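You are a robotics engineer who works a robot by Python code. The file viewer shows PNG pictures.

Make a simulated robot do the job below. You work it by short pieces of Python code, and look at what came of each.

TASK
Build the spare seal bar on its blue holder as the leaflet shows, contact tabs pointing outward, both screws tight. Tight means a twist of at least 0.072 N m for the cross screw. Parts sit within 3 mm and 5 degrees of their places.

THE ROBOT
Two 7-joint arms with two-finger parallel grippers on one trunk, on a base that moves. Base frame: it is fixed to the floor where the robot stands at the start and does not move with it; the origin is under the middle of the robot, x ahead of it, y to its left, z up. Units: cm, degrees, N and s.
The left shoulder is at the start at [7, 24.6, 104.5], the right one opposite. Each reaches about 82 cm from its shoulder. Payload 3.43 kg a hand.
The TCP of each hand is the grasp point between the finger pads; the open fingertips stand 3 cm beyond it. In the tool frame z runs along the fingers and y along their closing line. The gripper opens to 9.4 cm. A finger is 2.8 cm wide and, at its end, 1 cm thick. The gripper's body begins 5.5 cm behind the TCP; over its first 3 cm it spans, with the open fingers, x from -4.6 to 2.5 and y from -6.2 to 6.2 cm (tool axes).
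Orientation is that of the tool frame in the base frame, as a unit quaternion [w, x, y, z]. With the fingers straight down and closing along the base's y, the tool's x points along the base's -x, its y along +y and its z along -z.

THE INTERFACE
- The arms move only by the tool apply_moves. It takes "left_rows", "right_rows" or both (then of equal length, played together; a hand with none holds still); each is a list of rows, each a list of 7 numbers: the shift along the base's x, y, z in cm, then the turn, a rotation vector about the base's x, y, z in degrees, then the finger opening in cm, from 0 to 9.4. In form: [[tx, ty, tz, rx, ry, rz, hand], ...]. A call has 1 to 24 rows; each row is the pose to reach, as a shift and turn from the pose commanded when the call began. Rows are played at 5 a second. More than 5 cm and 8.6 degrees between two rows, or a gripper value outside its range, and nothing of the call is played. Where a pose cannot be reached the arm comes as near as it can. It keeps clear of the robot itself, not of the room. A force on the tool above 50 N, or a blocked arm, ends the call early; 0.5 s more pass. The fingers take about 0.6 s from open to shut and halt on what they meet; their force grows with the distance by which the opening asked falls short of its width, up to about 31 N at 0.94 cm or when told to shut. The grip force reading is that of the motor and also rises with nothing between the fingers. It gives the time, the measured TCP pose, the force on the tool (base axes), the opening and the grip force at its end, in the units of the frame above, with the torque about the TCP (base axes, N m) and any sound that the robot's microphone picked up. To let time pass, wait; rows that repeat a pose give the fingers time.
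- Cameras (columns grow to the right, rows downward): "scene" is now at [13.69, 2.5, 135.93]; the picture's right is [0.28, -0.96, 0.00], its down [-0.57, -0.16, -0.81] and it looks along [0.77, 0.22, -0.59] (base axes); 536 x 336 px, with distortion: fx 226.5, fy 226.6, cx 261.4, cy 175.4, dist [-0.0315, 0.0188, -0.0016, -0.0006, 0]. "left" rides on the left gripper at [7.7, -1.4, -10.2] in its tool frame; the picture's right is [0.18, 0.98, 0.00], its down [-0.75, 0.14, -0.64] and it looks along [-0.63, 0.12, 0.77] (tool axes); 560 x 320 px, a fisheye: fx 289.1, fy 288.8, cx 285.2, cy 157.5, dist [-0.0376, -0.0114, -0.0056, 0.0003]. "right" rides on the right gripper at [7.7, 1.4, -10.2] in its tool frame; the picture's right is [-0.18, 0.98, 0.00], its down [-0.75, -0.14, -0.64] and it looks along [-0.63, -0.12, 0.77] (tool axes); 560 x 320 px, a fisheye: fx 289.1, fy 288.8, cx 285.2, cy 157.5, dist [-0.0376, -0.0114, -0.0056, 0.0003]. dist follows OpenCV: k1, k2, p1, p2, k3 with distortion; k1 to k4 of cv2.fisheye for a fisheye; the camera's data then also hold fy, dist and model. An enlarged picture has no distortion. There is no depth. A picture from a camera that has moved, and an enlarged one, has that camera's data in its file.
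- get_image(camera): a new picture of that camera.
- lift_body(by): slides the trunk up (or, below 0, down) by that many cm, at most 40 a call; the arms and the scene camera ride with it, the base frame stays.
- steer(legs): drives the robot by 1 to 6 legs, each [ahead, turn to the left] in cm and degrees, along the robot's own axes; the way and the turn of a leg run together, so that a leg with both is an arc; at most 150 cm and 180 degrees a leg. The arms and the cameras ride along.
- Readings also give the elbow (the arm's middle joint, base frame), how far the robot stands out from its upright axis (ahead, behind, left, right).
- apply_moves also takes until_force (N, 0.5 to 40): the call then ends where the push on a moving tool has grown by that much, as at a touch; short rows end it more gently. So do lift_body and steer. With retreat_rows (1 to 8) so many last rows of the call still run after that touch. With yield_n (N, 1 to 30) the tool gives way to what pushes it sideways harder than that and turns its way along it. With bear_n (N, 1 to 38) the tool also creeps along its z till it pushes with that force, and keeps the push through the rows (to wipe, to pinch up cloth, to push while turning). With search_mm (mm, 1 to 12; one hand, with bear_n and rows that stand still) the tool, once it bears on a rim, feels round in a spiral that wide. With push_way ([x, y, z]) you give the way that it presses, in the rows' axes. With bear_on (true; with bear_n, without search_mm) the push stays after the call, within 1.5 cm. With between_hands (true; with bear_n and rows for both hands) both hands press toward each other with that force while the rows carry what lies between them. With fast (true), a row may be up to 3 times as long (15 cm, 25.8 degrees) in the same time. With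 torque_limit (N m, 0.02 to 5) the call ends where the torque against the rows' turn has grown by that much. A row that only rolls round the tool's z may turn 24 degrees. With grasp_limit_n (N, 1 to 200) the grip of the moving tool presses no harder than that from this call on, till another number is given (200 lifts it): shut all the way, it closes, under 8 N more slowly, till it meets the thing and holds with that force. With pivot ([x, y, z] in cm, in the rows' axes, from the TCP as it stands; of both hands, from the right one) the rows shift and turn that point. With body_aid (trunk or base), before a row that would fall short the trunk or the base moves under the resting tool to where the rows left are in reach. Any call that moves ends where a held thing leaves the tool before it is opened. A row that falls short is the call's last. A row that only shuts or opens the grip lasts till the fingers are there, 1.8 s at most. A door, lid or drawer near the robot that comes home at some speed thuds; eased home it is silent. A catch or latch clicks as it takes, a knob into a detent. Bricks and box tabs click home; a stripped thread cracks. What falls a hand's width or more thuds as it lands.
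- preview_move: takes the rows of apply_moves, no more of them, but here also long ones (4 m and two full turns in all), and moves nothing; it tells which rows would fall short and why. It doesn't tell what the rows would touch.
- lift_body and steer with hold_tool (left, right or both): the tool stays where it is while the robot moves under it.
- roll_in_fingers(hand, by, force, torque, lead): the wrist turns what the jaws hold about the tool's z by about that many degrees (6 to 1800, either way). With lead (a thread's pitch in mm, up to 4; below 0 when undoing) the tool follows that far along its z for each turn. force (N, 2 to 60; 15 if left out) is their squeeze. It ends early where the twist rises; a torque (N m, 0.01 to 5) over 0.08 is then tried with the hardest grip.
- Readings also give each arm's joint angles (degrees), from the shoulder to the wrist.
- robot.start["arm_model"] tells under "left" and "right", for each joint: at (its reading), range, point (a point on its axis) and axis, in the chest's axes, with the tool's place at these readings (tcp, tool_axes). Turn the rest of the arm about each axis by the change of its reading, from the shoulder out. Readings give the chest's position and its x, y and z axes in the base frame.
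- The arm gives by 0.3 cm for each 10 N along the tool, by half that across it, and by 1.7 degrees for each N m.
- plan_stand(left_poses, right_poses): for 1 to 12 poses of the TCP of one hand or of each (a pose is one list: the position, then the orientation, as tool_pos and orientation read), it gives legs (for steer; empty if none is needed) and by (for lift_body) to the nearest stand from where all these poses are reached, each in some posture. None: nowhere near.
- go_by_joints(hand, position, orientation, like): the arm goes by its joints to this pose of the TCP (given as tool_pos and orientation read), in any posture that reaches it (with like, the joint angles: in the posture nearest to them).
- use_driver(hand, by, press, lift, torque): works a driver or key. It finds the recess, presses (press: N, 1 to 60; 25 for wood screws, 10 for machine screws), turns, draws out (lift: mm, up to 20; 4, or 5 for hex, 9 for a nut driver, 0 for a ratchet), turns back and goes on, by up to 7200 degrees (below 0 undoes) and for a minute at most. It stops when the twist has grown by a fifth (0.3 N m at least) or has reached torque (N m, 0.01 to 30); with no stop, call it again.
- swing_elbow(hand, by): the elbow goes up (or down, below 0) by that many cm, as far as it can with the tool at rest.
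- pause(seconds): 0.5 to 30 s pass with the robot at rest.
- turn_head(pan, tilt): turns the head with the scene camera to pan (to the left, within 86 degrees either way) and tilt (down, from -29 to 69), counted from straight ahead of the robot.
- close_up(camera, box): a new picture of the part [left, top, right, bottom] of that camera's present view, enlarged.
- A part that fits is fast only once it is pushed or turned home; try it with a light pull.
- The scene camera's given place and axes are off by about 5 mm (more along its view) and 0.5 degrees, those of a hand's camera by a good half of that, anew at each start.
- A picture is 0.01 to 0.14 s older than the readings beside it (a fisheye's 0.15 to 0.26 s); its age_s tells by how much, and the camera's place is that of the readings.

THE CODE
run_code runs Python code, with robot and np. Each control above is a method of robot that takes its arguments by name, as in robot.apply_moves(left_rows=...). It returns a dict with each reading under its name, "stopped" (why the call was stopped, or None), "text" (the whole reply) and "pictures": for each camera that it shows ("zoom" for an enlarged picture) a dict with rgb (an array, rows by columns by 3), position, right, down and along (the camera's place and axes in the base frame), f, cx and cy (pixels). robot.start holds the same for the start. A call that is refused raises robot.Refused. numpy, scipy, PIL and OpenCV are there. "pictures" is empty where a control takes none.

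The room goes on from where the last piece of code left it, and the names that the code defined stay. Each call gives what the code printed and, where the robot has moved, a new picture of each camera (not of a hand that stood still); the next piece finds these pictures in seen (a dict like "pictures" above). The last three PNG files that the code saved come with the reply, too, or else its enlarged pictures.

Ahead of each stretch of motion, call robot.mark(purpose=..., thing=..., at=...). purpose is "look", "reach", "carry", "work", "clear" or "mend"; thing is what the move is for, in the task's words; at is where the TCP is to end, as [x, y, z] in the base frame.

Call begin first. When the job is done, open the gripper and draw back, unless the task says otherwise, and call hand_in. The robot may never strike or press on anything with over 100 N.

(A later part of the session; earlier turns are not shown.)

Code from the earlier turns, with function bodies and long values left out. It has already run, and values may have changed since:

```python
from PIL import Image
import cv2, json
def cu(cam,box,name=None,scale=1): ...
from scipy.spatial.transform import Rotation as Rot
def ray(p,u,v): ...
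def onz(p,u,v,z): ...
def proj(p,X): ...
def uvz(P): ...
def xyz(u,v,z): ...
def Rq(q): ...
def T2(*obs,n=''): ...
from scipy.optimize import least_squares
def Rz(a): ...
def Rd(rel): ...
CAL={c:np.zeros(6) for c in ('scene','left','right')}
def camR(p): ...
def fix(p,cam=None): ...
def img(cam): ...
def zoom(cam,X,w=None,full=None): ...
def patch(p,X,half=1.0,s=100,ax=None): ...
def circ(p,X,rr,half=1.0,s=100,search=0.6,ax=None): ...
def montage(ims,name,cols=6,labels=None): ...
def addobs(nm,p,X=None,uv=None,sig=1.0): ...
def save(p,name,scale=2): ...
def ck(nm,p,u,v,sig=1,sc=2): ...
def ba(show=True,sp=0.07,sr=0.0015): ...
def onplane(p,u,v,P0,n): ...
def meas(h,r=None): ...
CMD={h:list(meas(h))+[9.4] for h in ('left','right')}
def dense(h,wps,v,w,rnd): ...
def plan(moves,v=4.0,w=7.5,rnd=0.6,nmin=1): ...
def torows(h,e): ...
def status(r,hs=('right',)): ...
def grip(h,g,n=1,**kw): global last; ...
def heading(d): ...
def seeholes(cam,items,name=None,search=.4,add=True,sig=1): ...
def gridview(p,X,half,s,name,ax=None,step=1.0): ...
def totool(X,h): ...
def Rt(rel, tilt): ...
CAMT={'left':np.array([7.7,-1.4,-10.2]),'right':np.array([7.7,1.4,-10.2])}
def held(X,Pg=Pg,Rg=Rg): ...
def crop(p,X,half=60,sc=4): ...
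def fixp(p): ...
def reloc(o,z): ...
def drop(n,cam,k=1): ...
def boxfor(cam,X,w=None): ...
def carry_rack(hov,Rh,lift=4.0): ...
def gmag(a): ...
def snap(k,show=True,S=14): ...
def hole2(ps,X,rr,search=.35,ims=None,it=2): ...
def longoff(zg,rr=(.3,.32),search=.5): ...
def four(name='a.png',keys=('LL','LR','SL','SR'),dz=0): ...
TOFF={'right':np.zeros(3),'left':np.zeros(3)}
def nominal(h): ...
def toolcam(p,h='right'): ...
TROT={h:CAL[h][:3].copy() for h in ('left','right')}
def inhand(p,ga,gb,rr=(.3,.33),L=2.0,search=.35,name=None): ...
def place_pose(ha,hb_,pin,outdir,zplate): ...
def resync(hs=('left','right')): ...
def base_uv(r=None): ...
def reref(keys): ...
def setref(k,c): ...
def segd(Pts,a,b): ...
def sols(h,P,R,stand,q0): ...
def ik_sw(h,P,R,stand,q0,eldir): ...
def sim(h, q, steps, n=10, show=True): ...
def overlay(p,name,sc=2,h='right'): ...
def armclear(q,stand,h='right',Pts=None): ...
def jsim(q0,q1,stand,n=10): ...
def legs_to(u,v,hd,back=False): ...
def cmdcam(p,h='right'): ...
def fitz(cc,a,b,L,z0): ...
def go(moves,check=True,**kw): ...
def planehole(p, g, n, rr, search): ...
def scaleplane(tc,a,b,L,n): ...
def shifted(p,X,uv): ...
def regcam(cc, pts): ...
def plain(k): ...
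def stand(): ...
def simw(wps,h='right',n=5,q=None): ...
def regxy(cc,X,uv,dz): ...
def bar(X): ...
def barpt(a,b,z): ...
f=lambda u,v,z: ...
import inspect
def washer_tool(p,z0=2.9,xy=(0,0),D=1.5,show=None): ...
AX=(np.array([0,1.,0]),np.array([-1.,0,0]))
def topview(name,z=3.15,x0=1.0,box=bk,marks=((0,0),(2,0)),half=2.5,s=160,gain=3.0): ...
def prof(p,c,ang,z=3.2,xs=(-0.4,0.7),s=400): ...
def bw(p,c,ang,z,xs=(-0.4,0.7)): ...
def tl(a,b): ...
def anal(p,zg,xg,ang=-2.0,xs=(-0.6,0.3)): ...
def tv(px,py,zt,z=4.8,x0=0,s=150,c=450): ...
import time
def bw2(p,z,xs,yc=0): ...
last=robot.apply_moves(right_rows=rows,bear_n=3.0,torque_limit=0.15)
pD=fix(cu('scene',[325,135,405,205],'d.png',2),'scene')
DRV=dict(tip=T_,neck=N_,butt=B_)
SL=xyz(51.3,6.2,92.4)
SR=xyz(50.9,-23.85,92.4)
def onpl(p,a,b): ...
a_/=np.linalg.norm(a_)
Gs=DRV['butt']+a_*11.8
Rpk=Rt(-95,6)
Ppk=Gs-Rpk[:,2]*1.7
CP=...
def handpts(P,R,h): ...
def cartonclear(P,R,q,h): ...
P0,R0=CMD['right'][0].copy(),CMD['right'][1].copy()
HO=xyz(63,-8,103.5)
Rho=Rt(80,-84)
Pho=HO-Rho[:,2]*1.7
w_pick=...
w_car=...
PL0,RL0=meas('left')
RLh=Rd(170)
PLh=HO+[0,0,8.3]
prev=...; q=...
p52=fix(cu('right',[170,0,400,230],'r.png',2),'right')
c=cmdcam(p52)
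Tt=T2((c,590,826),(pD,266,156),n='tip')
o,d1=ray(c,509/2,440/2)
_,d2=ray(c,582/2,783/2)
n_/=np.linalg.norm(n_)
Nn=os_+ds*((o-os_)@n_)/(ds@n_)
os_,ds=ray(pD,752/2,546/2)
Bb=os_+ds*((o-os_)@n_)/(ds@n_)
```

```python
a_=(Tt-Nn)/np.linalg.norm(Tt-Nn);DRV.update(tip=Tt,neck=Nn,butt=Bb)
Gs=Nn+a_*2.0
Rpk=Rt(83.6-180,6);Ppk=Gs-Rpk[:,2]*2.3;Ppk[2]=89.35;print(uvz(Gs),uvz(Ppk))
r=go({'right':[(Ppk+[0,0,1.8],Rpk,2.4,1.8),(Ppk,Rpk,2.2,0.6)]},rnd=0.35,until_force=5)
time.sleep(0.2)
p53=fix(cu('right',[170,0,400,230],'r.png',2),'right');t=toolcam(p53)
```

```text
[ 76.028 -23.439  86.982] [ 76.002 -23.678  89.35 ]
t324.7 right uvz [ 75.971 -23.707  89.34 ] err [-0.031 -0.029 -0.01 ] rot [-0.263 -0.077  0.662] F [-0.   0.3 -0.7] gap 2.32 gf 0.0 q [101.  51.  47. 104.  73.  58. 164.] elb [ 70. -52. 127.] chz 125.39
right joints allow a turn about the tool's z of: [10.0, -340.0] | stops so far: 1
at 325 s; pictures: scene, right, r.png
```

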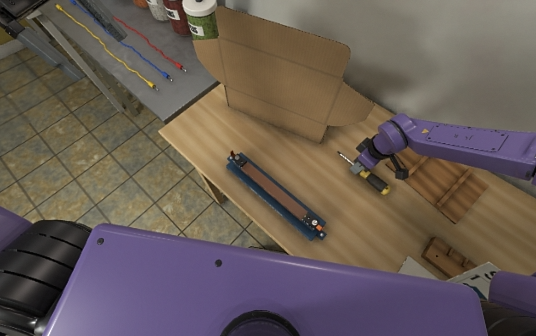

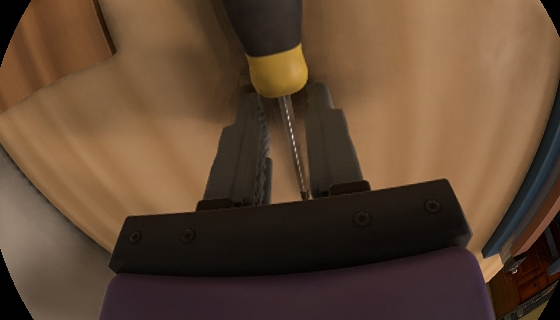

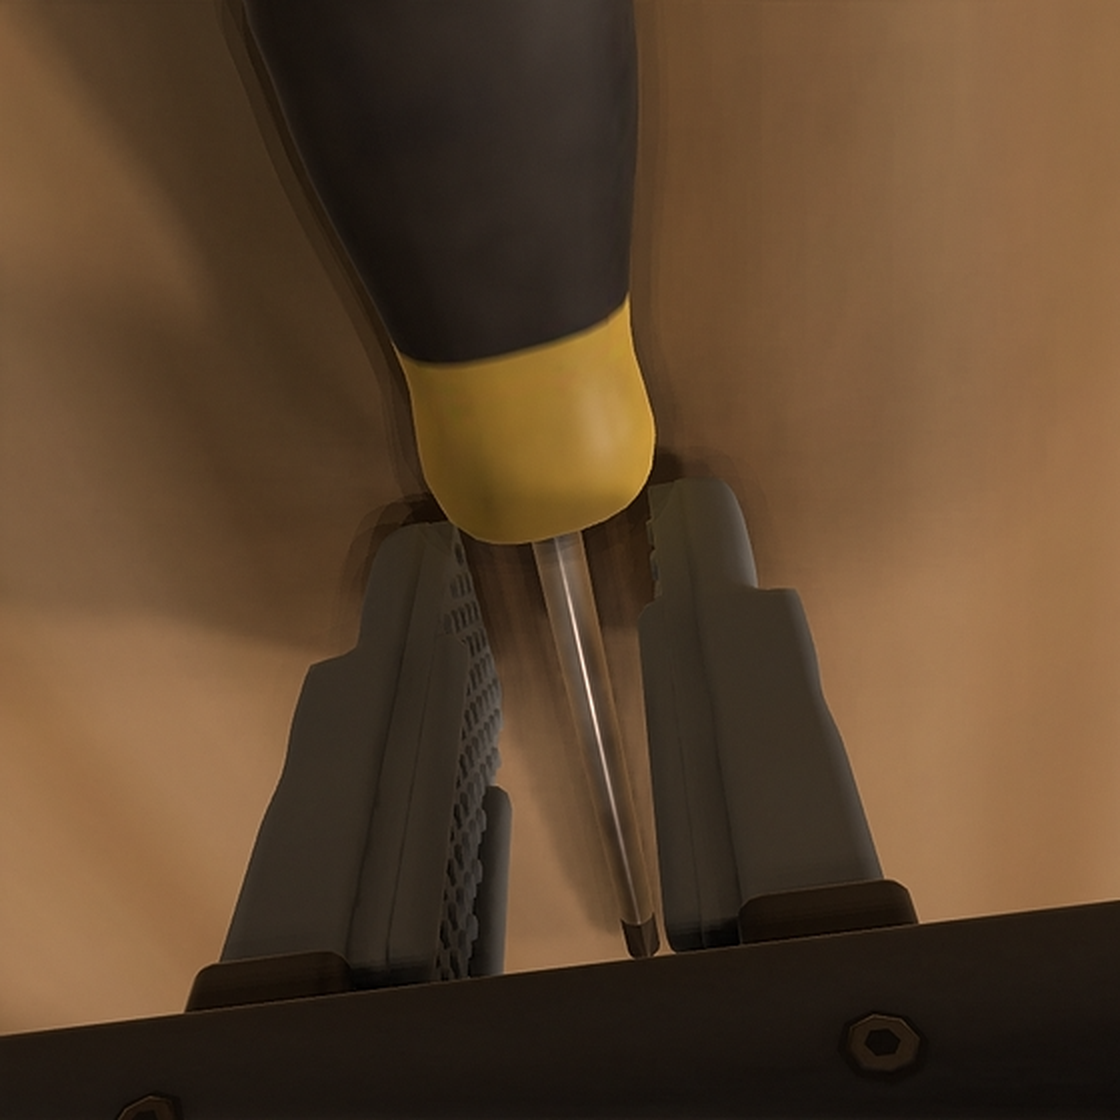

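```python
print('collar front',onz(t,535/2,542/2,1.0),onz(t,535/2,542/2,1.3),'shaft',onz(t,558/2,545/2,2.2),onz(t,637/2,922/2,3.3))
if onz(t,535/2,542/2,1.15)[0]>1.45:
    r=grip('right',0,n=2,grasp_limit_n=200)
    p54=fix(cu('right',[170,0,400,230],'r.png',2),'right')
```

```text
collar front [ 1.884 -0.043  1.   ] [ 1.728 -0.081  1.3  ] shaft [1.172 0.067 2.2  ] [-6.638 -0.046  3.3  ]
t325.4 right uvz [ 75.971 -23.707  89.33 ] err [-0.031 -0.029 -0.02 ] rot [-0.369 -0.119  0.66 ] F [-0.8 -0.3 -0.6] gap 0.51 gf 30.8 q [101.  50.  47. 104.  73.  58. 164.] elb [ 70. -52. 127.] chz 125.39
right joints allow a turn about the tool's z of: [10.0, -340.0] | stops so far: 1
at 325 s; pictures: scene, right, r.png
```

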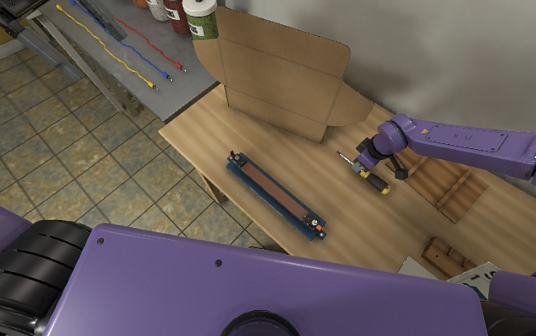

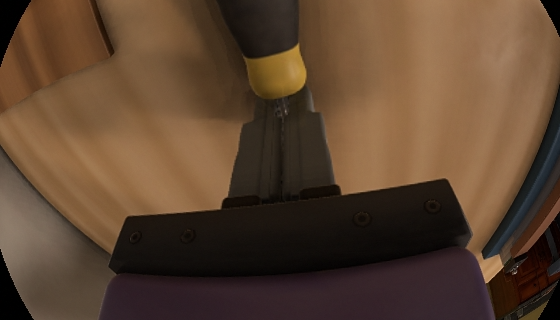

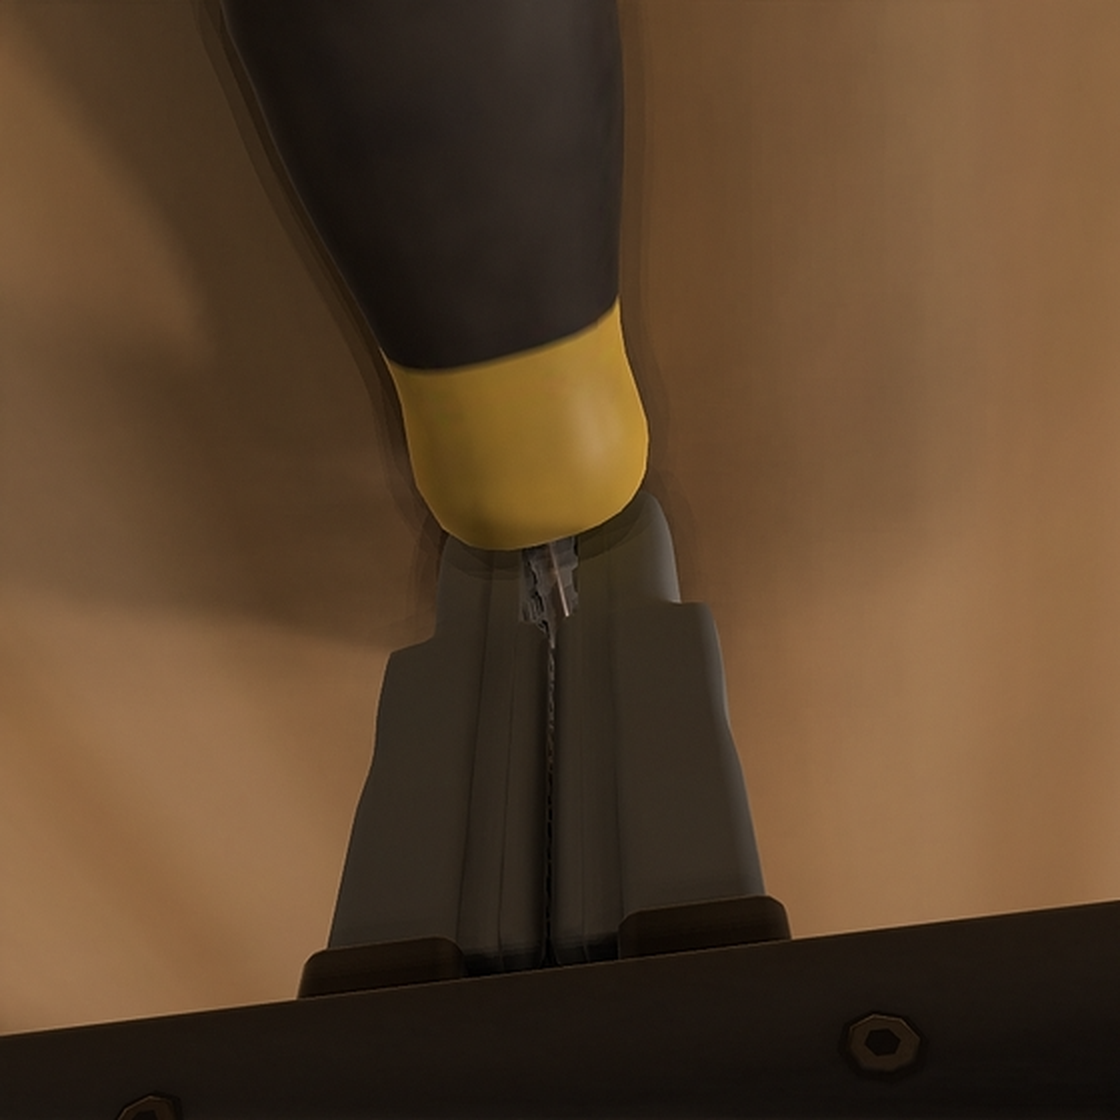

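```python
PICK=(CMD['right'][0].copy(),CMD['right'][1].copy())
HO=xyz(64,-6,101.5);Rho=Rt(80,-82);Pho=HO-Rho[:,2]*2.3
w_car=[(Ppk+[0,0,1.5],Rpk,0,1.2),(Ppk+xyz(-1.5,-1.5,5.5),Rpk,0),(xyz(69,-27,97.5),Rd(-70),0),(xyz(66,-25,98.5),Rt(-20,-10),0),(xyz(65.5,-17,99.5),Rt(40,-40),0),(Pho,Rho,0)]
q=np.array(last['right_joint angles']);prev=(*PICK,stand())
for w in w_car:
    q=sim('right',q,[prev,(w[0],w[1],stand())],n=6);P,R=w[:2]
    Rrel=R@PICK[1].T;tp=P+Rrel@(DRV['tip']-PICK[0]);bt=P+Rrel@(DRV['butt']-PICK[0])
    print('      carton',cartonclear(w[0],w[1],q,'right'),'tip',uvz(tp).round(1),'butt',uvz(bt).round(1));prev=(w[0],w[1],stand())
resync(['left']);CMD['left'][2]=9.4
RLh=Rd(170)
w_left=[(xyz(52,8,126),Rt(140,14),7),(HO+[0,0,18.5],RLh,5.2)]
go({'right':w_car,'left':w_left},preview=True)
```

```text
[ 76. -24.  91.] [103.  52.  47. 106.  73.  60. 164.] err 0.00 clear [14.3  8.  13.2 23.9] elbow [ 70. -53. 128.]
      carton (np.float64(4.5), array([41.3, 35. ,  5.2,  3.5])) tip [ 77.  -15.3  88.2] butt [ 74.6 -35.5  88.8]
[ 75. -25.  95.] [111.  58.  46. 114.  72.  65. 163.] err 0.00 clear [14.3  8.5 13.6 21.7] elbow [ 69. -56. 130.]
      carton (np.float64(5.7), array([41.3, 37.9,  7.8,  5.2])) tip [ 75.5 -16.8  92.2] butt [ 73.1 -37.   92.8]
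[ 69. -27.  98.] [120.  58.  41. 125.  69.  74. 143.] err 0.00 clear [14.3  9.5 13.9 19.1] elbow [ 68. -57. 132.]
      carton (np.float64(5.9), array([41.3, 39.1, 11.3,  8.4])) tip [ 66.2 -19.4  93.9] butt [ 73.1 -38.3  96.7]
[ 66. -25.  98.] [125.  44.  38. 131.  64.  73. 112.] err 0.00 clear [14.3 10.8 14.5 19.3] elbow [ 68. -51. 136.]
      carton (np.float64(9.0), array([41.3, 37.4, 14.3, 11. ])) tip [ 59.1 -22.5  93.6] butt [ 77.2 -29.1  99.8]
[ 66. -17. 100.] [127.  29.  32. 139.  16.  64. 107.] err 0.00 clear [14.3 12.4 16.9 19. ] elbow [ 68. -44. 139.]
      carton (np.float64(8.8), array([41.3, 34.9, 19.8, 14.9])) tip [ 62.5 -19.5  91.6] butt [ 72.9 -10.8 106.6]
[ 64.  -8. 102.] [105.  38.  32. 126. -71.  62. 126.] err 0.00 clear [14.3  9.  11.3 16.2] elbow [ 71. -47. 129.]
      carton (np.float64(8.4), array([41.3, 30.4, 16.5, 12.3])) tip [64.  -5.9 93.3] butt [ 64.1  -5.9 113.6]
32 rows: every row is in reach
at 325 s; pictures: scene
```

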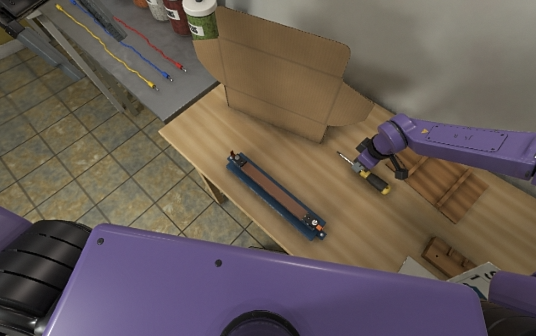

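```python
robot.mark(purpose='carry',thing='screwdriver',at=[float(x) for x in Pho])
r=go({'right':w_car[:3]},rnd=0.4,w=8.2)
assert 0.4<last['right_finger_gap']<0.7
r=go({'right':w_car[3:],'left':w_left},rnd=0.4,w=8.2)
time.sleep(0.4)
pS=zoom('scene',HO+[0,0,3],w=130);Image.fromarray(pS['rgb']).resize((1072,pS['rgb'].shape[0]*2),Image.LANCZOS).save('s.png')
pL=fix(cu('left',[185,0,385,200],'l.png',2),'left')
p55=fix(cu('right',[170,0,400,230],'r.png',2),'right')
```

```text
t327.3 right uvz [ 69.101 -27.051  97.54 ] err [ 0.101 -0.051  0.04 ] rot [-0.413 -0.007  0.216] F [-0.3 -0.1 -0.9] gap 0.51 gf 31.6 q [120.  57.  40. 125.  70.  73. 143.] elb [ 68. -57. 132.] chz 125.59
right joints allow a turn about the tool's z of: [30.0, -310.0] | stops so far: 1
t332.6 right uvz [ 63.617  -8.417 101.67 ] err [ 0.013 -0.174 -0.15 ] rot [-0.249 -0.618 -0.336] F [ 0.2  0.1 -1. ] gap 0.51 gf 31.1 q [106.  37.  31. 126. -70.  64. 125.] elb [ 71. -47. 129.] chz 125.41
t332.6 left uvz [ 63.763  -6.065 120.24 ] err [-0.237 -0.065  0.24 ] rot [ 0.158 -0.202 -0.11 ] F [-0.1 -0.6  0.2] gap 5.2 gf 0.0 q [140.   2.  53.  84.  -8. -87.  39.] elb [ 33.   6. 146.] chz 125.41
left joints allow a turn about the tool's z of: [270.0, -110.0] | right joints allow a turn about the tool's z of: [50.0, -320.0] | stops so far: 1
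at 333 s; pictures: scene, right, left, s.png, l.png, r.png
```

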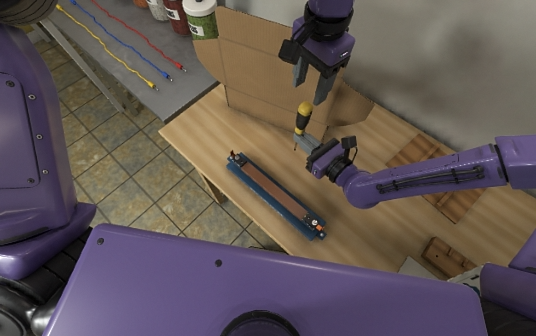

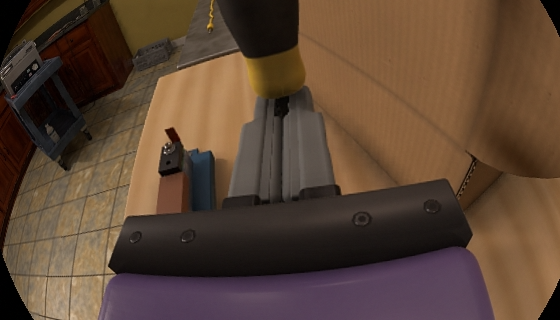

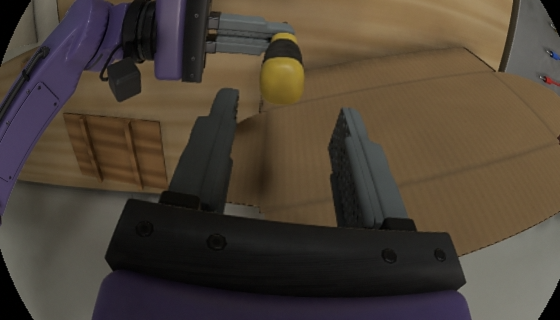

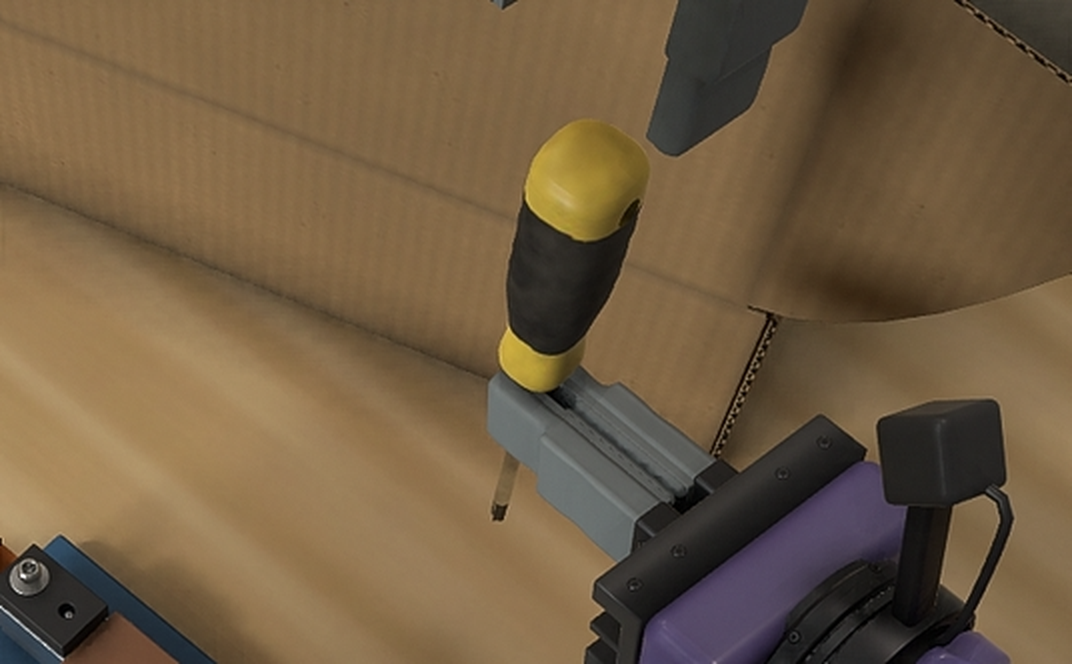

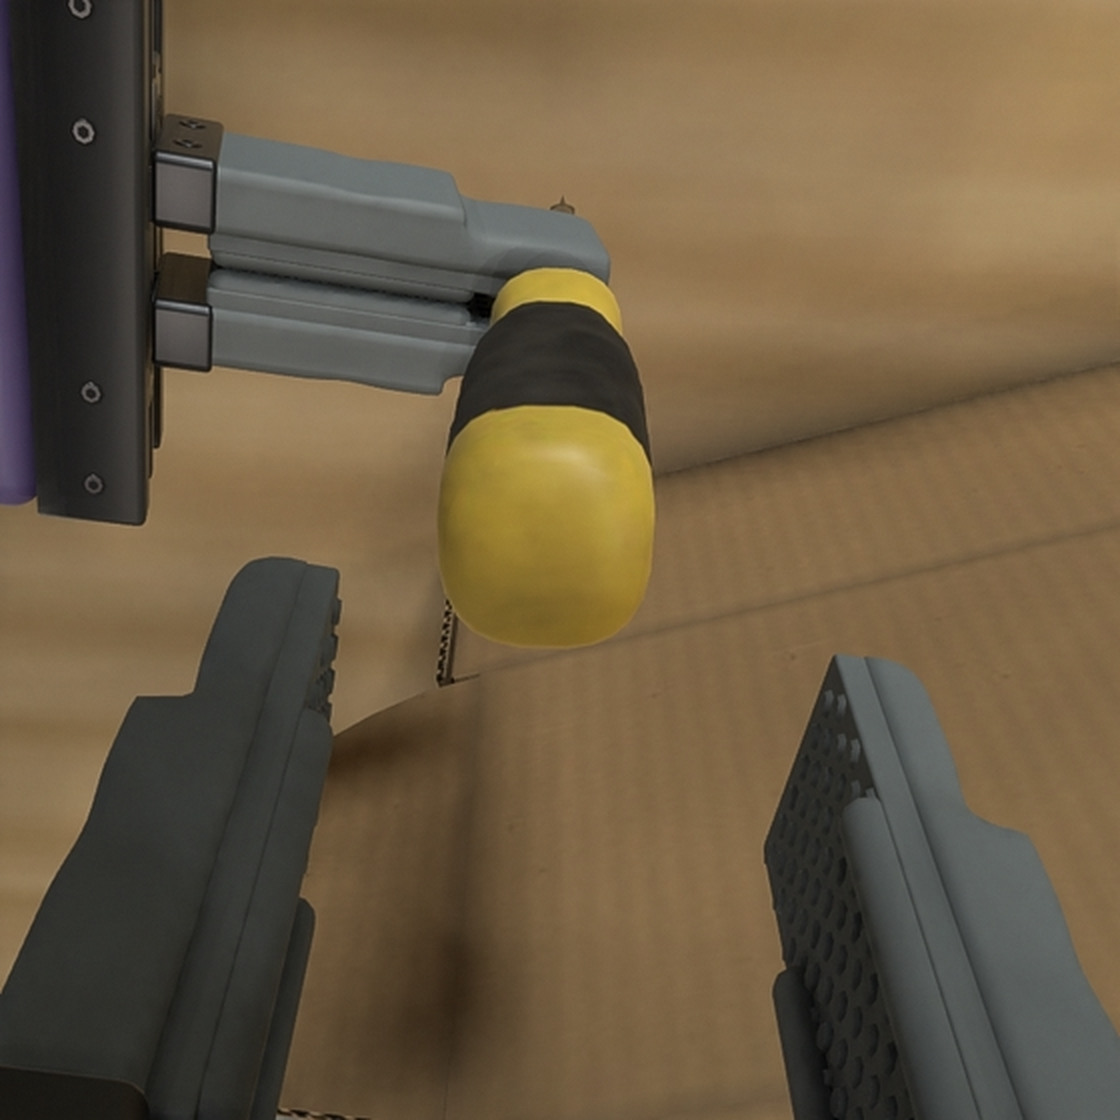

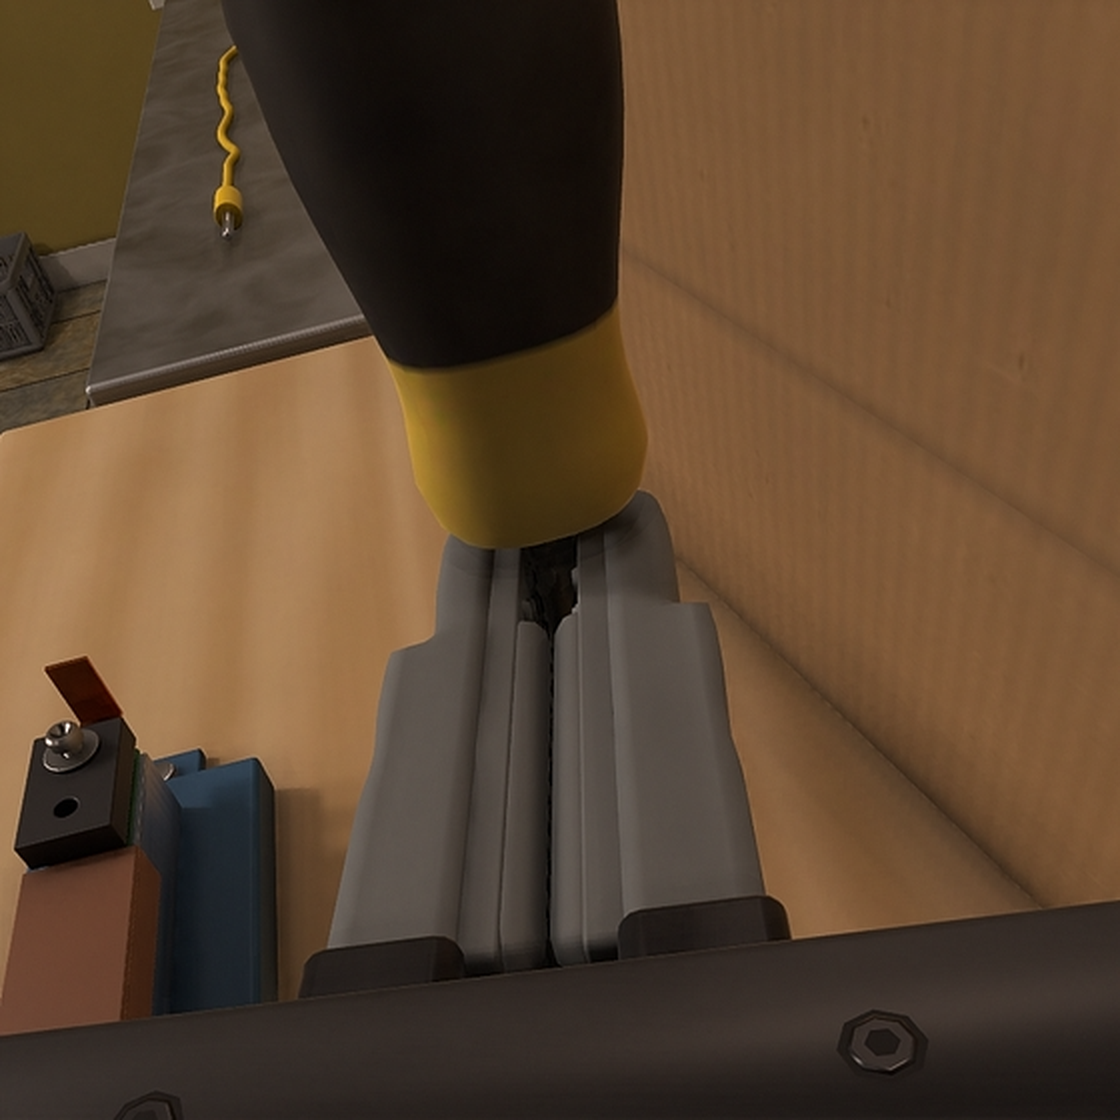

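```python
tl_=toolcam(pL,'left');print('TOFF',TOFF,'TROT',TROT)
print('finger corners',onz(tl_,337/2,567/2,3.1),onz(tl_,837/2,656/2,3.1))
PL,RL=meas('left');PR,RR=meas('right')
def inL(X,P=None,R=None): 
    return (RL if R is None else R).T@(X-(PL if P is None else P))
for nm,(P_,R_2),(P_l,R_l) in (('meas',(PR,RR),(PL,RL)),('cmd',CMD['right'][:2],CMD['left'][:2])):
    Rrel=R_2@PICK[1].T
    tp=P_+Rrel@(DRV['tip']-PICK[0]);bt=P_+Rrel@(DRV['butt']-PICK[0])
    print(nm,'tip',inL(tp,P_l,R_l).round(2),'butt',inL(bt,P_l,R_l).round(2),'y_R',(R_2.T@(tp-P_)).round(2),(R_2.T@(bt-P_)).round(2))
for z in (26.6,27.0): print('tip',onz(tl_,563/2,197/2,z))
for z in (15.6,16.0): print('collar',onz(tl_,492/2,322/2,z),onz(tl_,622/2,334/2,z))
for z in (7.4,7.8): print('cap',onz(tl_,438/2,520/2,z),onz(tl_,655/2,520/2,z))
print(T2((pL,563,197),(pS,497,521),n='tip'))
```

```text
TOFF {'right': array([ 0.  , -0.02,  0.  ]), 'left': array([0., 0., 0.])} TROT {'left': array([ 0.   ,  0.002, -0.001]), 'right': array([-0.002, -0.003, -0.003])}
finger corners [ 0.828 -2.518  3.1  ] [0.783 3.053 3.1  ]
meas tip [-0.29 -0.07 27.12] butt [-0.16  0.09  6.79] y_R [-8.13 -0.01  3.55] [12.01  0.03  0.76]
cmd tip [ 0.01  0.11 26.73] butt [-0.03  0.14  6.39] y_R [-8.13 -0.01  3.55] [12.01  0.03  0.76]
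tip [-0.333  0.199 26.6  ]
tip [-0.42   0.216 27.   ]
collar [-0.224 -1.17  15.6  ] [ 0.01  1.22 15.6 ]
collar [-0.347 -1.166 16.   ] [-0.109  1.261 16.   ]
cap [-0.435 -1.571  7.4  ] [0.118 1.364 7.4  ]
cap [-0.62  -1.575  7.8  ] [-0.054  1.426  7.8  ]
tip [52.747 37.311 92.598] uvz [64.331 -5.997 92.598] [0.016, 0.016]
[52.747 37.311 92.598]
at 333 s; pictures: none, as the robot has not moved
```

```python
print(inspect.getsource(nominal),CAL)
cR=cu('right',[100,30,480,320]);cL=cu('left',[90,30,480,320])
fR=img('right');fL=img('left')
def tile(p,pts,h=9,sc=14):
    out=[]
    for a,b in pts:
        M=np.float32([[1/sc,0,a-h+.5/sc],[0,1/sc,b-h+.5/sc]])
        im=cv2.warpAffine(p['rgb'],M,(2*h*sc,2*h*sc),flags=cv2.WARP_INVERSE_MAP|cv2.INTER_CUBIC)
        im=np.clip(im.astype(float)*200/max(1,np.percentile(im,99)),0,255).astype(np.uint8);cv2.drawMarker(im,(h*sc,h*sc),(255,0,0),cv2.MARKER_CROSS,15,1);out.append(im)
    return np.hstack(out)
sR=[(135,236),(188,236),(362,218),(433,206)];sL=[(144,229),(217,241),(390,256),(440,255)]
Image.fromarray(np.vstack([tile(fR,sR),tile(fL,sL)])).save('m.png')
```

```text
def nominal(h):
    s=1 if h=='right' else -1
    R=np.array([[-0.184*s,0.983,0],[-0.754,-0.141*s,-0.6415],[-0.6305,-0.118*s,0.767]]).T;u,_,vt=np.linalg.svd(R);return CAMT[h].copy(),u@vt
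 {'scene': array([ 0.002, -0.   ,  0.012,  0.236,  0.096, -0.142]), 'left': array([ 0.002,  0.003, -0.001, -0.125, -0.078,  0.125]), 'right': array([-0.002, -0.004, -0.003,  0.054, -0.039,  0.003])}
at 333 s; pictures: m.png
```

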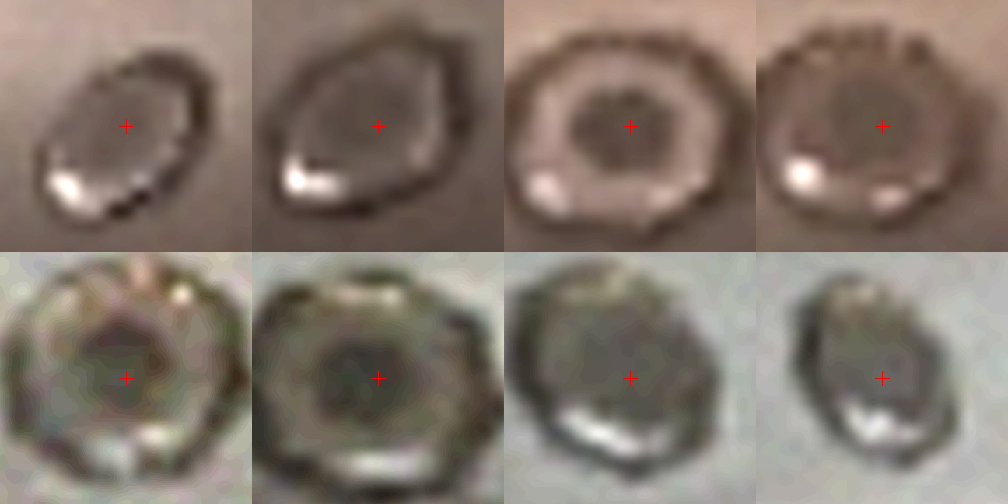

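```python
print(CAMT)
tR=toolcam(fR,'right');t52=toolcam(p52)
def onx(p,a,b,x):
    o,d=ray(p,a,b);return o+d*(x-o[0])/d[0]
SP=[onx(tR,a,b,2.5) for a,b in ((134.7,236.4),(187.3,235.6),(361.6,218.3),(431.6,205.6))];print(np.round(SP,2))
F1,F2=onz(t52,444/2,523/2,3.1),onz(t52,659/2,486/2,3.1);print(F1,F2,'gap 2.56')
ex=(F2[1]-F1[1]-2.56)/2;xf=(F1[0]+F2[0])/2
ym=np.mean([s[1] for s in SP]);zs=np.mean([s[2] for s in SP]);y1=(SP[3][1]-SP[0][1])/2;y2=(SP[2][1]-SP[1][1])/2;print('ym',ym,zs,y1,y2,ex,xf)
X3=[np.array([2.5,y,zs]) for y in (-y1,-y2,y2,y1)];U3=[(143.6,228.1),(215.9,241.2),(388.7,254.6),(439.3,253.9)]
XF=[np.array([xf+0.04,-(2.6+ex),3.1]),np.array([xf+0.04,2.6+ex,3.1])];UF=[(337/2,567/2),(837/2,656/2)]
def camL(p,x):
    o,R=nominal('left');R=R@Rot.from_rotvec(x[:3]).as_matrix();q={k:v for k,v in p.items() if k!='raw'}
    q.update(position=o+x[3:],right=R[:,0],down=R[:,1],along=R[:,2]);return q
def res(x):
    r=[(proj(camL(fL,x),X)-u)/0.7 for X,u in zip(X3,U3)]+[(proj(camL(pL,x),X)-u)/1.5 for X,u in zip(XF,UF)]
    return np.r_[np.concatenate(r),(x[:3]-TROT['left'])/0.003,x[3:]/0.3]
s=least_squares(res,np.zeros(6));print(s.x.round(4),s.fun.round(1))
```

```text
{'left': array([  7.7,  -1.4, -10.2]), 'right': array([  7.7,   1.4, -10.2])}
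[[ 2.5  -3.8  -6.36]
 [ 2.5  -2.07 -6.37]
 [ 2.5   2.11 -6.36]
 [ 2.5   3.82 -6.36]]
[ 1.263 -1.39   3.1  ] [1.268 1.35  3.1  ] gap 2.56
ym 0.015661766026444868 -6.364878575840046 3.813035526203717 2.0917918998720464 0.08987879000591437 1.2657416801308
[ 0.002 -0.    -0.001  0.282 -0.16   0.371] [ 0.8 -0.7  0.1 -0.3 -0.   0.9  0.5  0.7 -0.6  0.3 -1.1 -1.1  0.4 -0.6  0.1  0.9 -0.5  1.2]
at 333 s; pictures: none, as the robot has not moved
```

```python
TOFF['left']=s.x[3:].copy();TROT['left']=s.x[:3].copy()
tl_=toolcam(pL,'left')
for z in (26.7,27.1): print('tip',onz(tl_,563/2,197/2,z))
def mid(p,a,b,z):
    o,d1=ray(p,a[0]/2,a[1]/2);_,d2=ray(p,b[0]/2,b[1]/2);d=d1+d2;X=o+d*(z-o[2])/d[2]
    return X.round(2),round(np.linalg.norm(X-o)*np.linalg.norm(d1-d2),2)
for z in (15.8,16.2): print('collar',mid(tl_,(492,322),(622,334),z))
for z in (7.6,8.0): print('cap',mid(tl_,(438,520),(655,520),z))
for z in (6.7,7.1): print('far edge',onz(tl_,545/2,648/2,z))
# rectified view along the tool z
im,P_=patch(tl_,np.array([0,0,7.4]),3,130,AX);Image.fromarray(im).save('m.png')
print('rot L',np.degrees(Rot.from_matrix(RL.T@CMD['left'][1]).as_rotvec()),'yR in L',RL.T@RR[:,1])
```

```text
tip [ 0.049 -0.034 26.7  ]
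tip [-0.038 -0.017 27.1  ]
collar (array([ 0.26, -0.19, 15.8 ]), np.float64(2.38))
collar (array([ 0.14, -0.17, 16.2 ]), np.float64(2.42))
cap (array([ 0.22, -0.31,  7.6 ]), np.float64(2.95))
cap (array([ 0.04, -0.28,  8.  ]), np.float64(3.01))
far edge [-1.218 -0.065  6.7  ]
far edge [-1.44  -0.029  7.1  ]
rot L [ 0.191  0.171 -0.11 ] yR in L [-1.    -0.004 -0.008]
at 333 s; pictures: m.png
```

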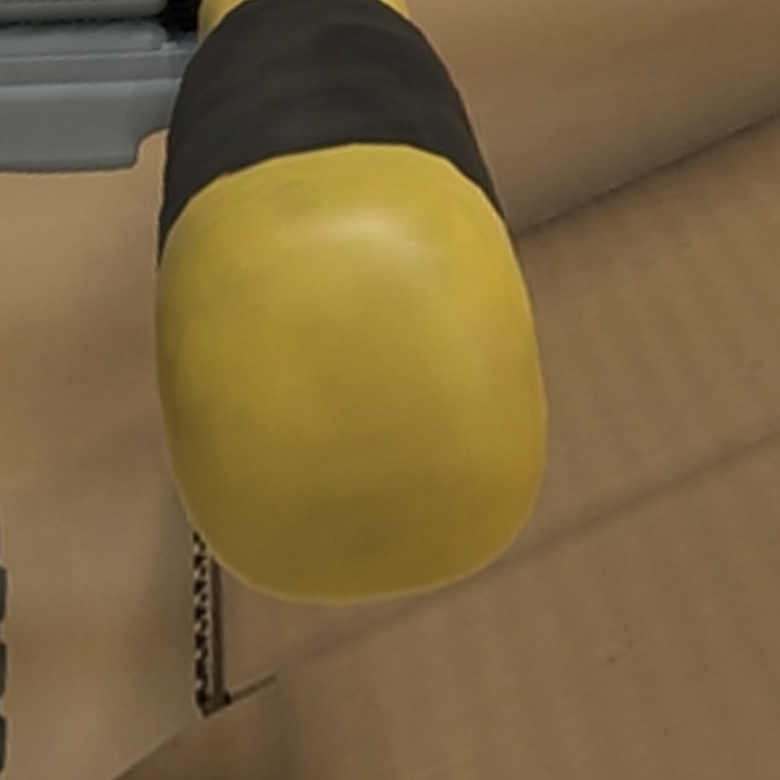

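```python
PLc,RLc=CMD['left'][:2]
RL2=RLc@Rot.from_euler('x',-0.8,degrees=True).as_matrix();print(RLc.T@RL2[:,2])
PL2=PLc+RLc@np.array([0.0,-0.26,10.2])
robot.mark(purpose='reach',thing='screwdriver handle',at=[float(x) for x in PL2])
r=go({'left':[(PL2+[0,0,6],RL2,5.2,2.2),(PL2+[0,0,1.5],RL2,5.0,2.2),(PL2,RL2,4.8,0.9)]},rnd=0.35)
time.sleep(0.4)
p56=fix(cu('right',[190,0,370,110],'r.png',2),'right')
pL2=fix(cu('left',[160,0,420,260],'l.png',2),'left')
pS=zoom('scene',HO+[0,0,5],w=130);Image.fromarray(pS['rgb']).resize((1072,pS['rgb'].shape[0]*2),Image.LANCZOS).save('s.png')
```

```text
[0.    0.014 1.   ]
t334.7 left uvz [ 63.813  -6.267 110.09 ] err [-0.141 -0.011  0.29 ] rot [-0.019  0.157 -0.109] F [-0.1  0.2 -0.3] gap 4.81 gf 0.0 q [133.  -2.  48.  89. -19. -71.  37.] elb [ 36.   6. 144.] chz 125.48
left joints allow a turn about the tool's z of: [270.0, -80.0] | stops so far: 1
at 335 s; pictures: scene, left, r.png, l.png, s.png
```

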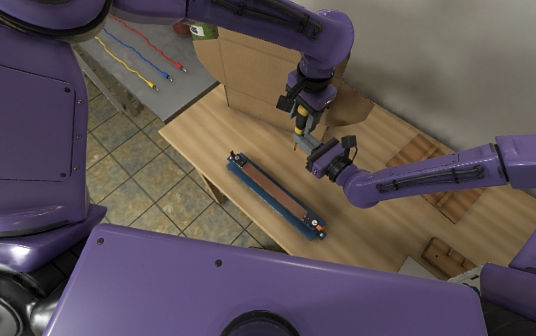

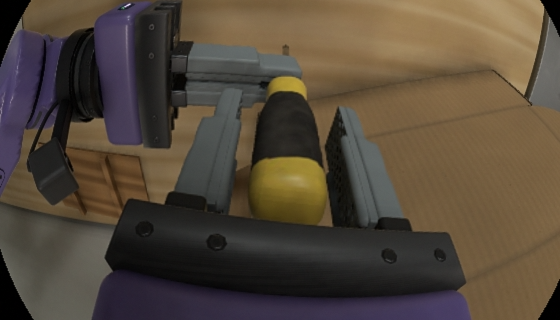

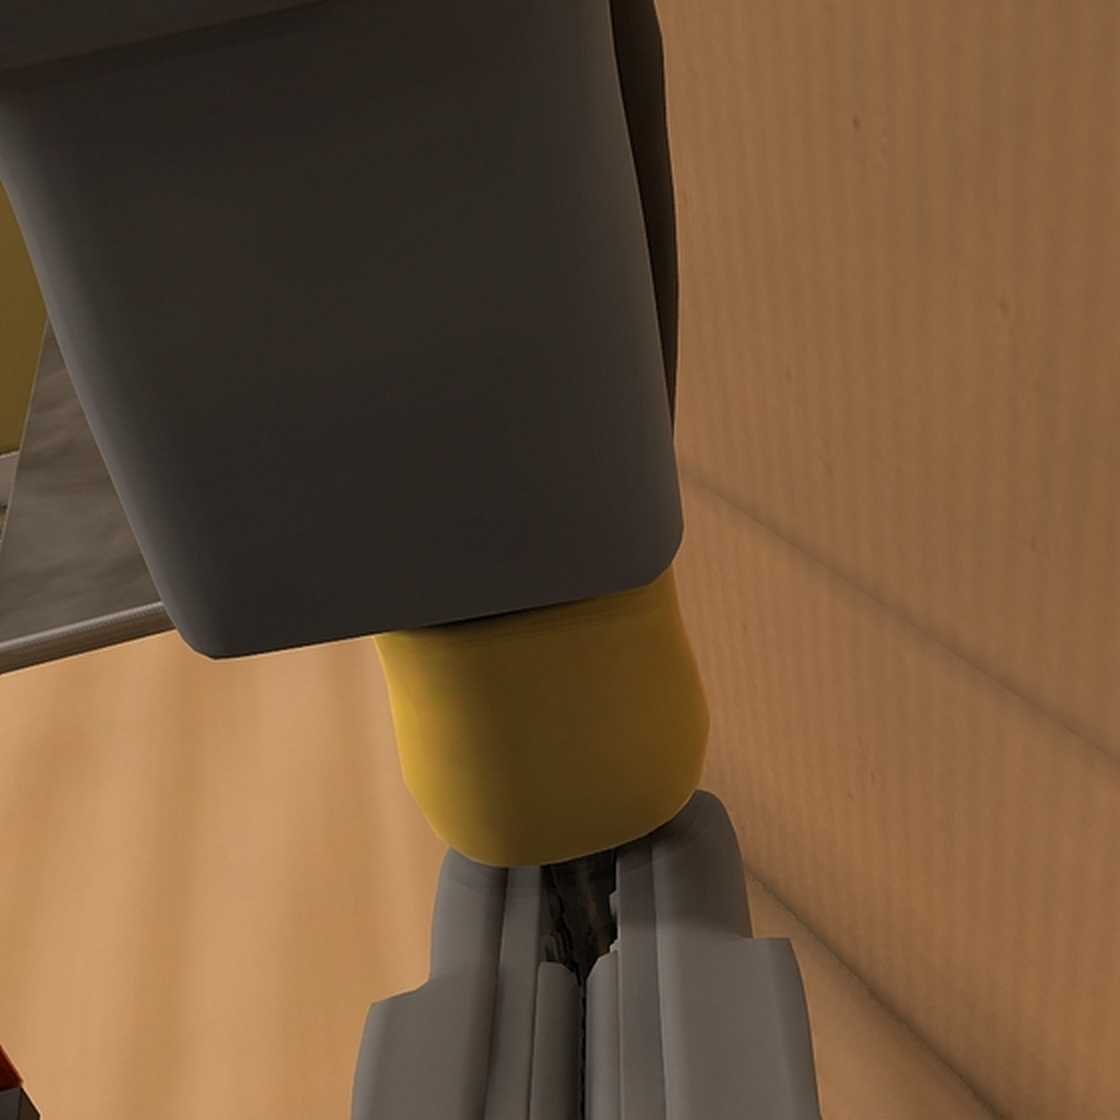

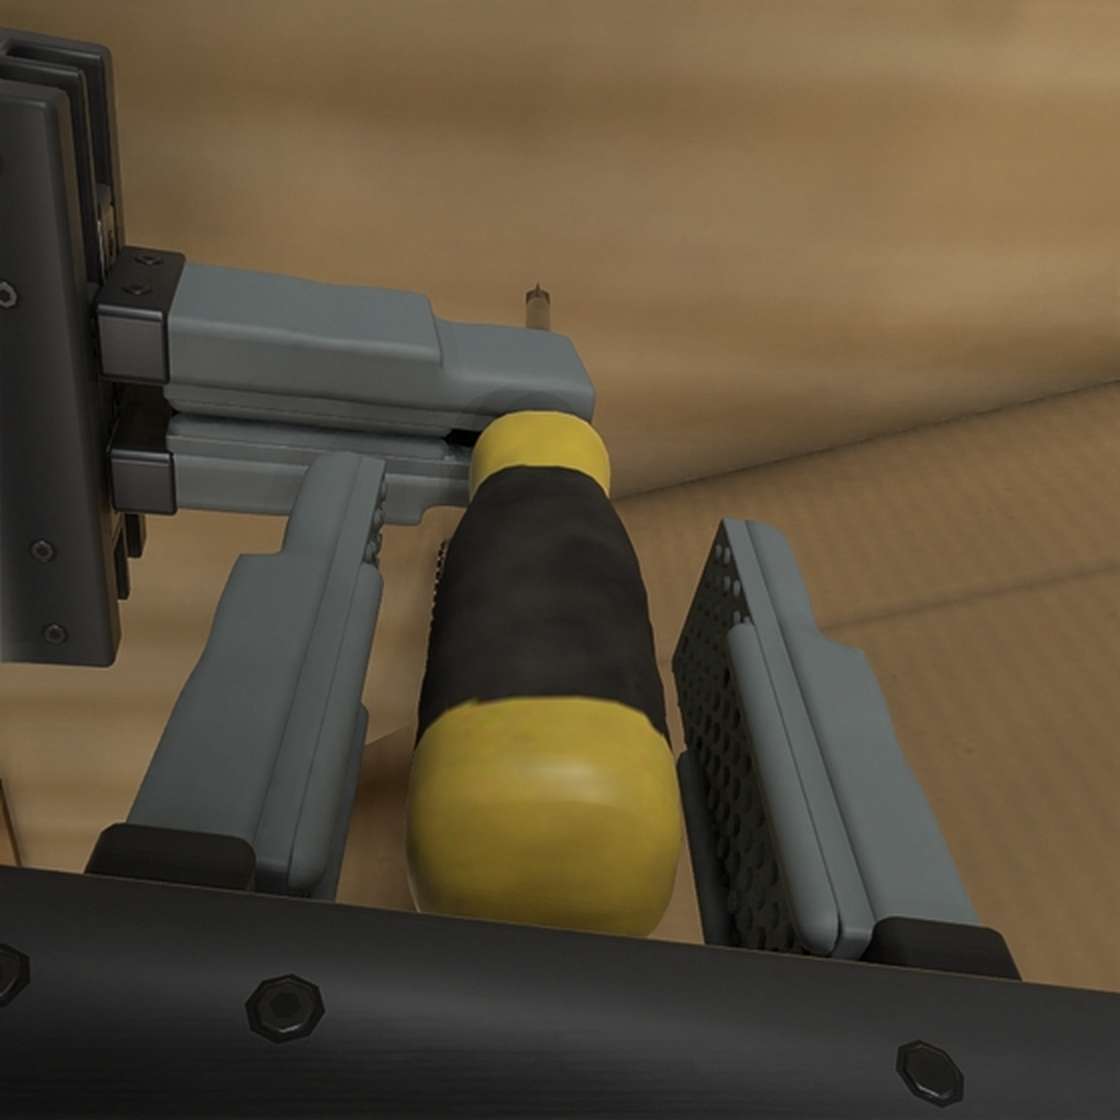

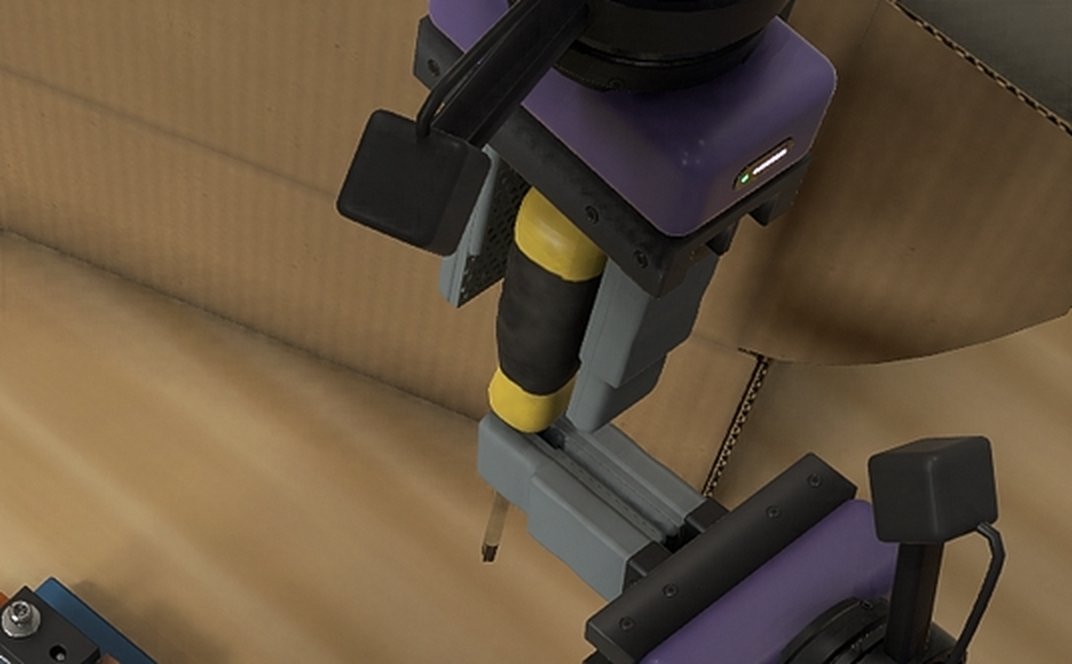

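```python
t=toolcam(p56)
for z in (-1.1,-1.5):
    print(z,[onz(t,a/2,b/2,z).round(2) for a,b in ((128,520),(46,300),(682,510),(645,250),(612,40))])
print('collar',mid(t,(402,770),(710,720),2.0),'neck',mid(t,(385,680),(685,625),1.9))
t=toolcam(p55);print('handle',mid(t,(232,40),(622,10),1.5),mid(t,(300,200),(622,150),1.6))
tl_=toolcam(pL2,'left')
for z in (16.6,17.0): print('tip',onz(tl_,538/2,283/2,z))
for z in (5.6,6.0): print('collar',mid(tl_,(470,480),(610,485),z))
for z in (-2.4,-2.0): print('cap',mid(tl_,(407,825),(682,840),z))
print('rot',np.degrees(Rot.from_matrix(meas('left')[1].T@CMD['left'][1]).as_rotvec()),'yR in L',meas('left')[1].T@meas('right')[1][:,1])
```

```text
-1.1 [array([ 5.53, -1.8 , -1.1 ]), array([ 6.66, -1.8 , -1.1 ]), array([ 5.01,  1.34, -1.1 ]), array([ 6.31,  1.34, -1.1 ]), array([ 7.2 ,  1.32, -1.1 ])]
-1.5 [array([ 5.63, -1.66, -1.5 ]), array([ 6.71, -1.66, -1.5 ]), array([ 5.13,  1.34, -1.5 ]), array([ 6.37,  1.34, -1.5 ]), array([ 7.22,  1.33, -1.5 ])]
collar (array([ 2.41, -0.01,  2.  ]), np.float64(2.63)) neck (array([ 3.25, -0.  ,  1.9 ]), np.float64(2.45))
handle (array([ 6.59, -0.03,  1.5 ]), np.float64(3.3)) (array([ 5.39, -0.05,  1.6 ]), np.float64(2.99))
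tip [-0.023  0.023 16.6  ]
tip [-0.145  0.047 17.   ]
collar (array([0.08, 0.01, 5.6 ]), np.float64(2.39))
collar (array([-0.13,  0.05,  6.  ]), np.float64(2.45))
cap (array([ 0.03,  0.04, -2.4 ]), np.float64(2.99))
cap (array([-0.4 ,  0.12, -2.  ]), np.float64(3.15))
rot [-0.046 -0.149 -0.111] yR in L [-1.     0.007 -0.012]
at 335 s; pictures: none, as the robot has not moved
```

```python
PLc,RLc=CMD['left'][:2]
RL3=RLc@Rot.from_euler('y',-0.3,degrees=True).as_matrix();PL3=PLc+RLc@np.array([-0.08,0.03,0])
r=go({'left':[(PL3,RL3,4.0,0.05)]},rnd=0.1,grasp_limit_n=200)
r=grip('left',0,n=2,grasp_limit_n=200);status(last,['right'])
pL3=fix(cu('left',[160,0,420,260],'l.png',2),'left')
```

```text
t335.6 left uvz [ 64.029  -6.123 109.92 ] err [-0.01   0.118  0.12 ] rot [ 0.045 -0.06  -0.219] F [-0.1 -0.2 -0.5] gap 3.96 gf 0.1 q [133.  -2.  48.  90. -20. -70.  37.] elb [ 36.   6. 144.] chz 125.48
left joints allow a turn about the tool's z of: [270.0, -80.0] | stops so far: 1
t336.3 left uvz [ 64.042  -6.107 109.96 ] err [0.004 0.133 0.16 ] rot [-0.108 -0.115 -0.109] F [-0.5 -1.2 -0.4] gap 3.04 gf 31.6 q [133.  -2.  48.  90. -20. -70.  37.] elb [ 36.   6. 144.] chz 125.48
left joints allow a turn about the tool's z of: [270.0, -80.0] | stops so far: 1
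t336.3 right uvz [ 63.663  -8.271 101.92 ] err [ 0.058 -0.028  0.1  ] rot [-0.219 -0.411  0.052] F [1.3 0.2 0.6] gap 0.5 gf 31.1 q [106.  37.  31. 126. -71.  63. 126.] elb [ 71. -46. 130.] chz 125.48
left joints allow a turn about the tool's z of: [270.0, -80.0] | stops so far: 1
at 336 s; pictures: scene, left, l.png
```

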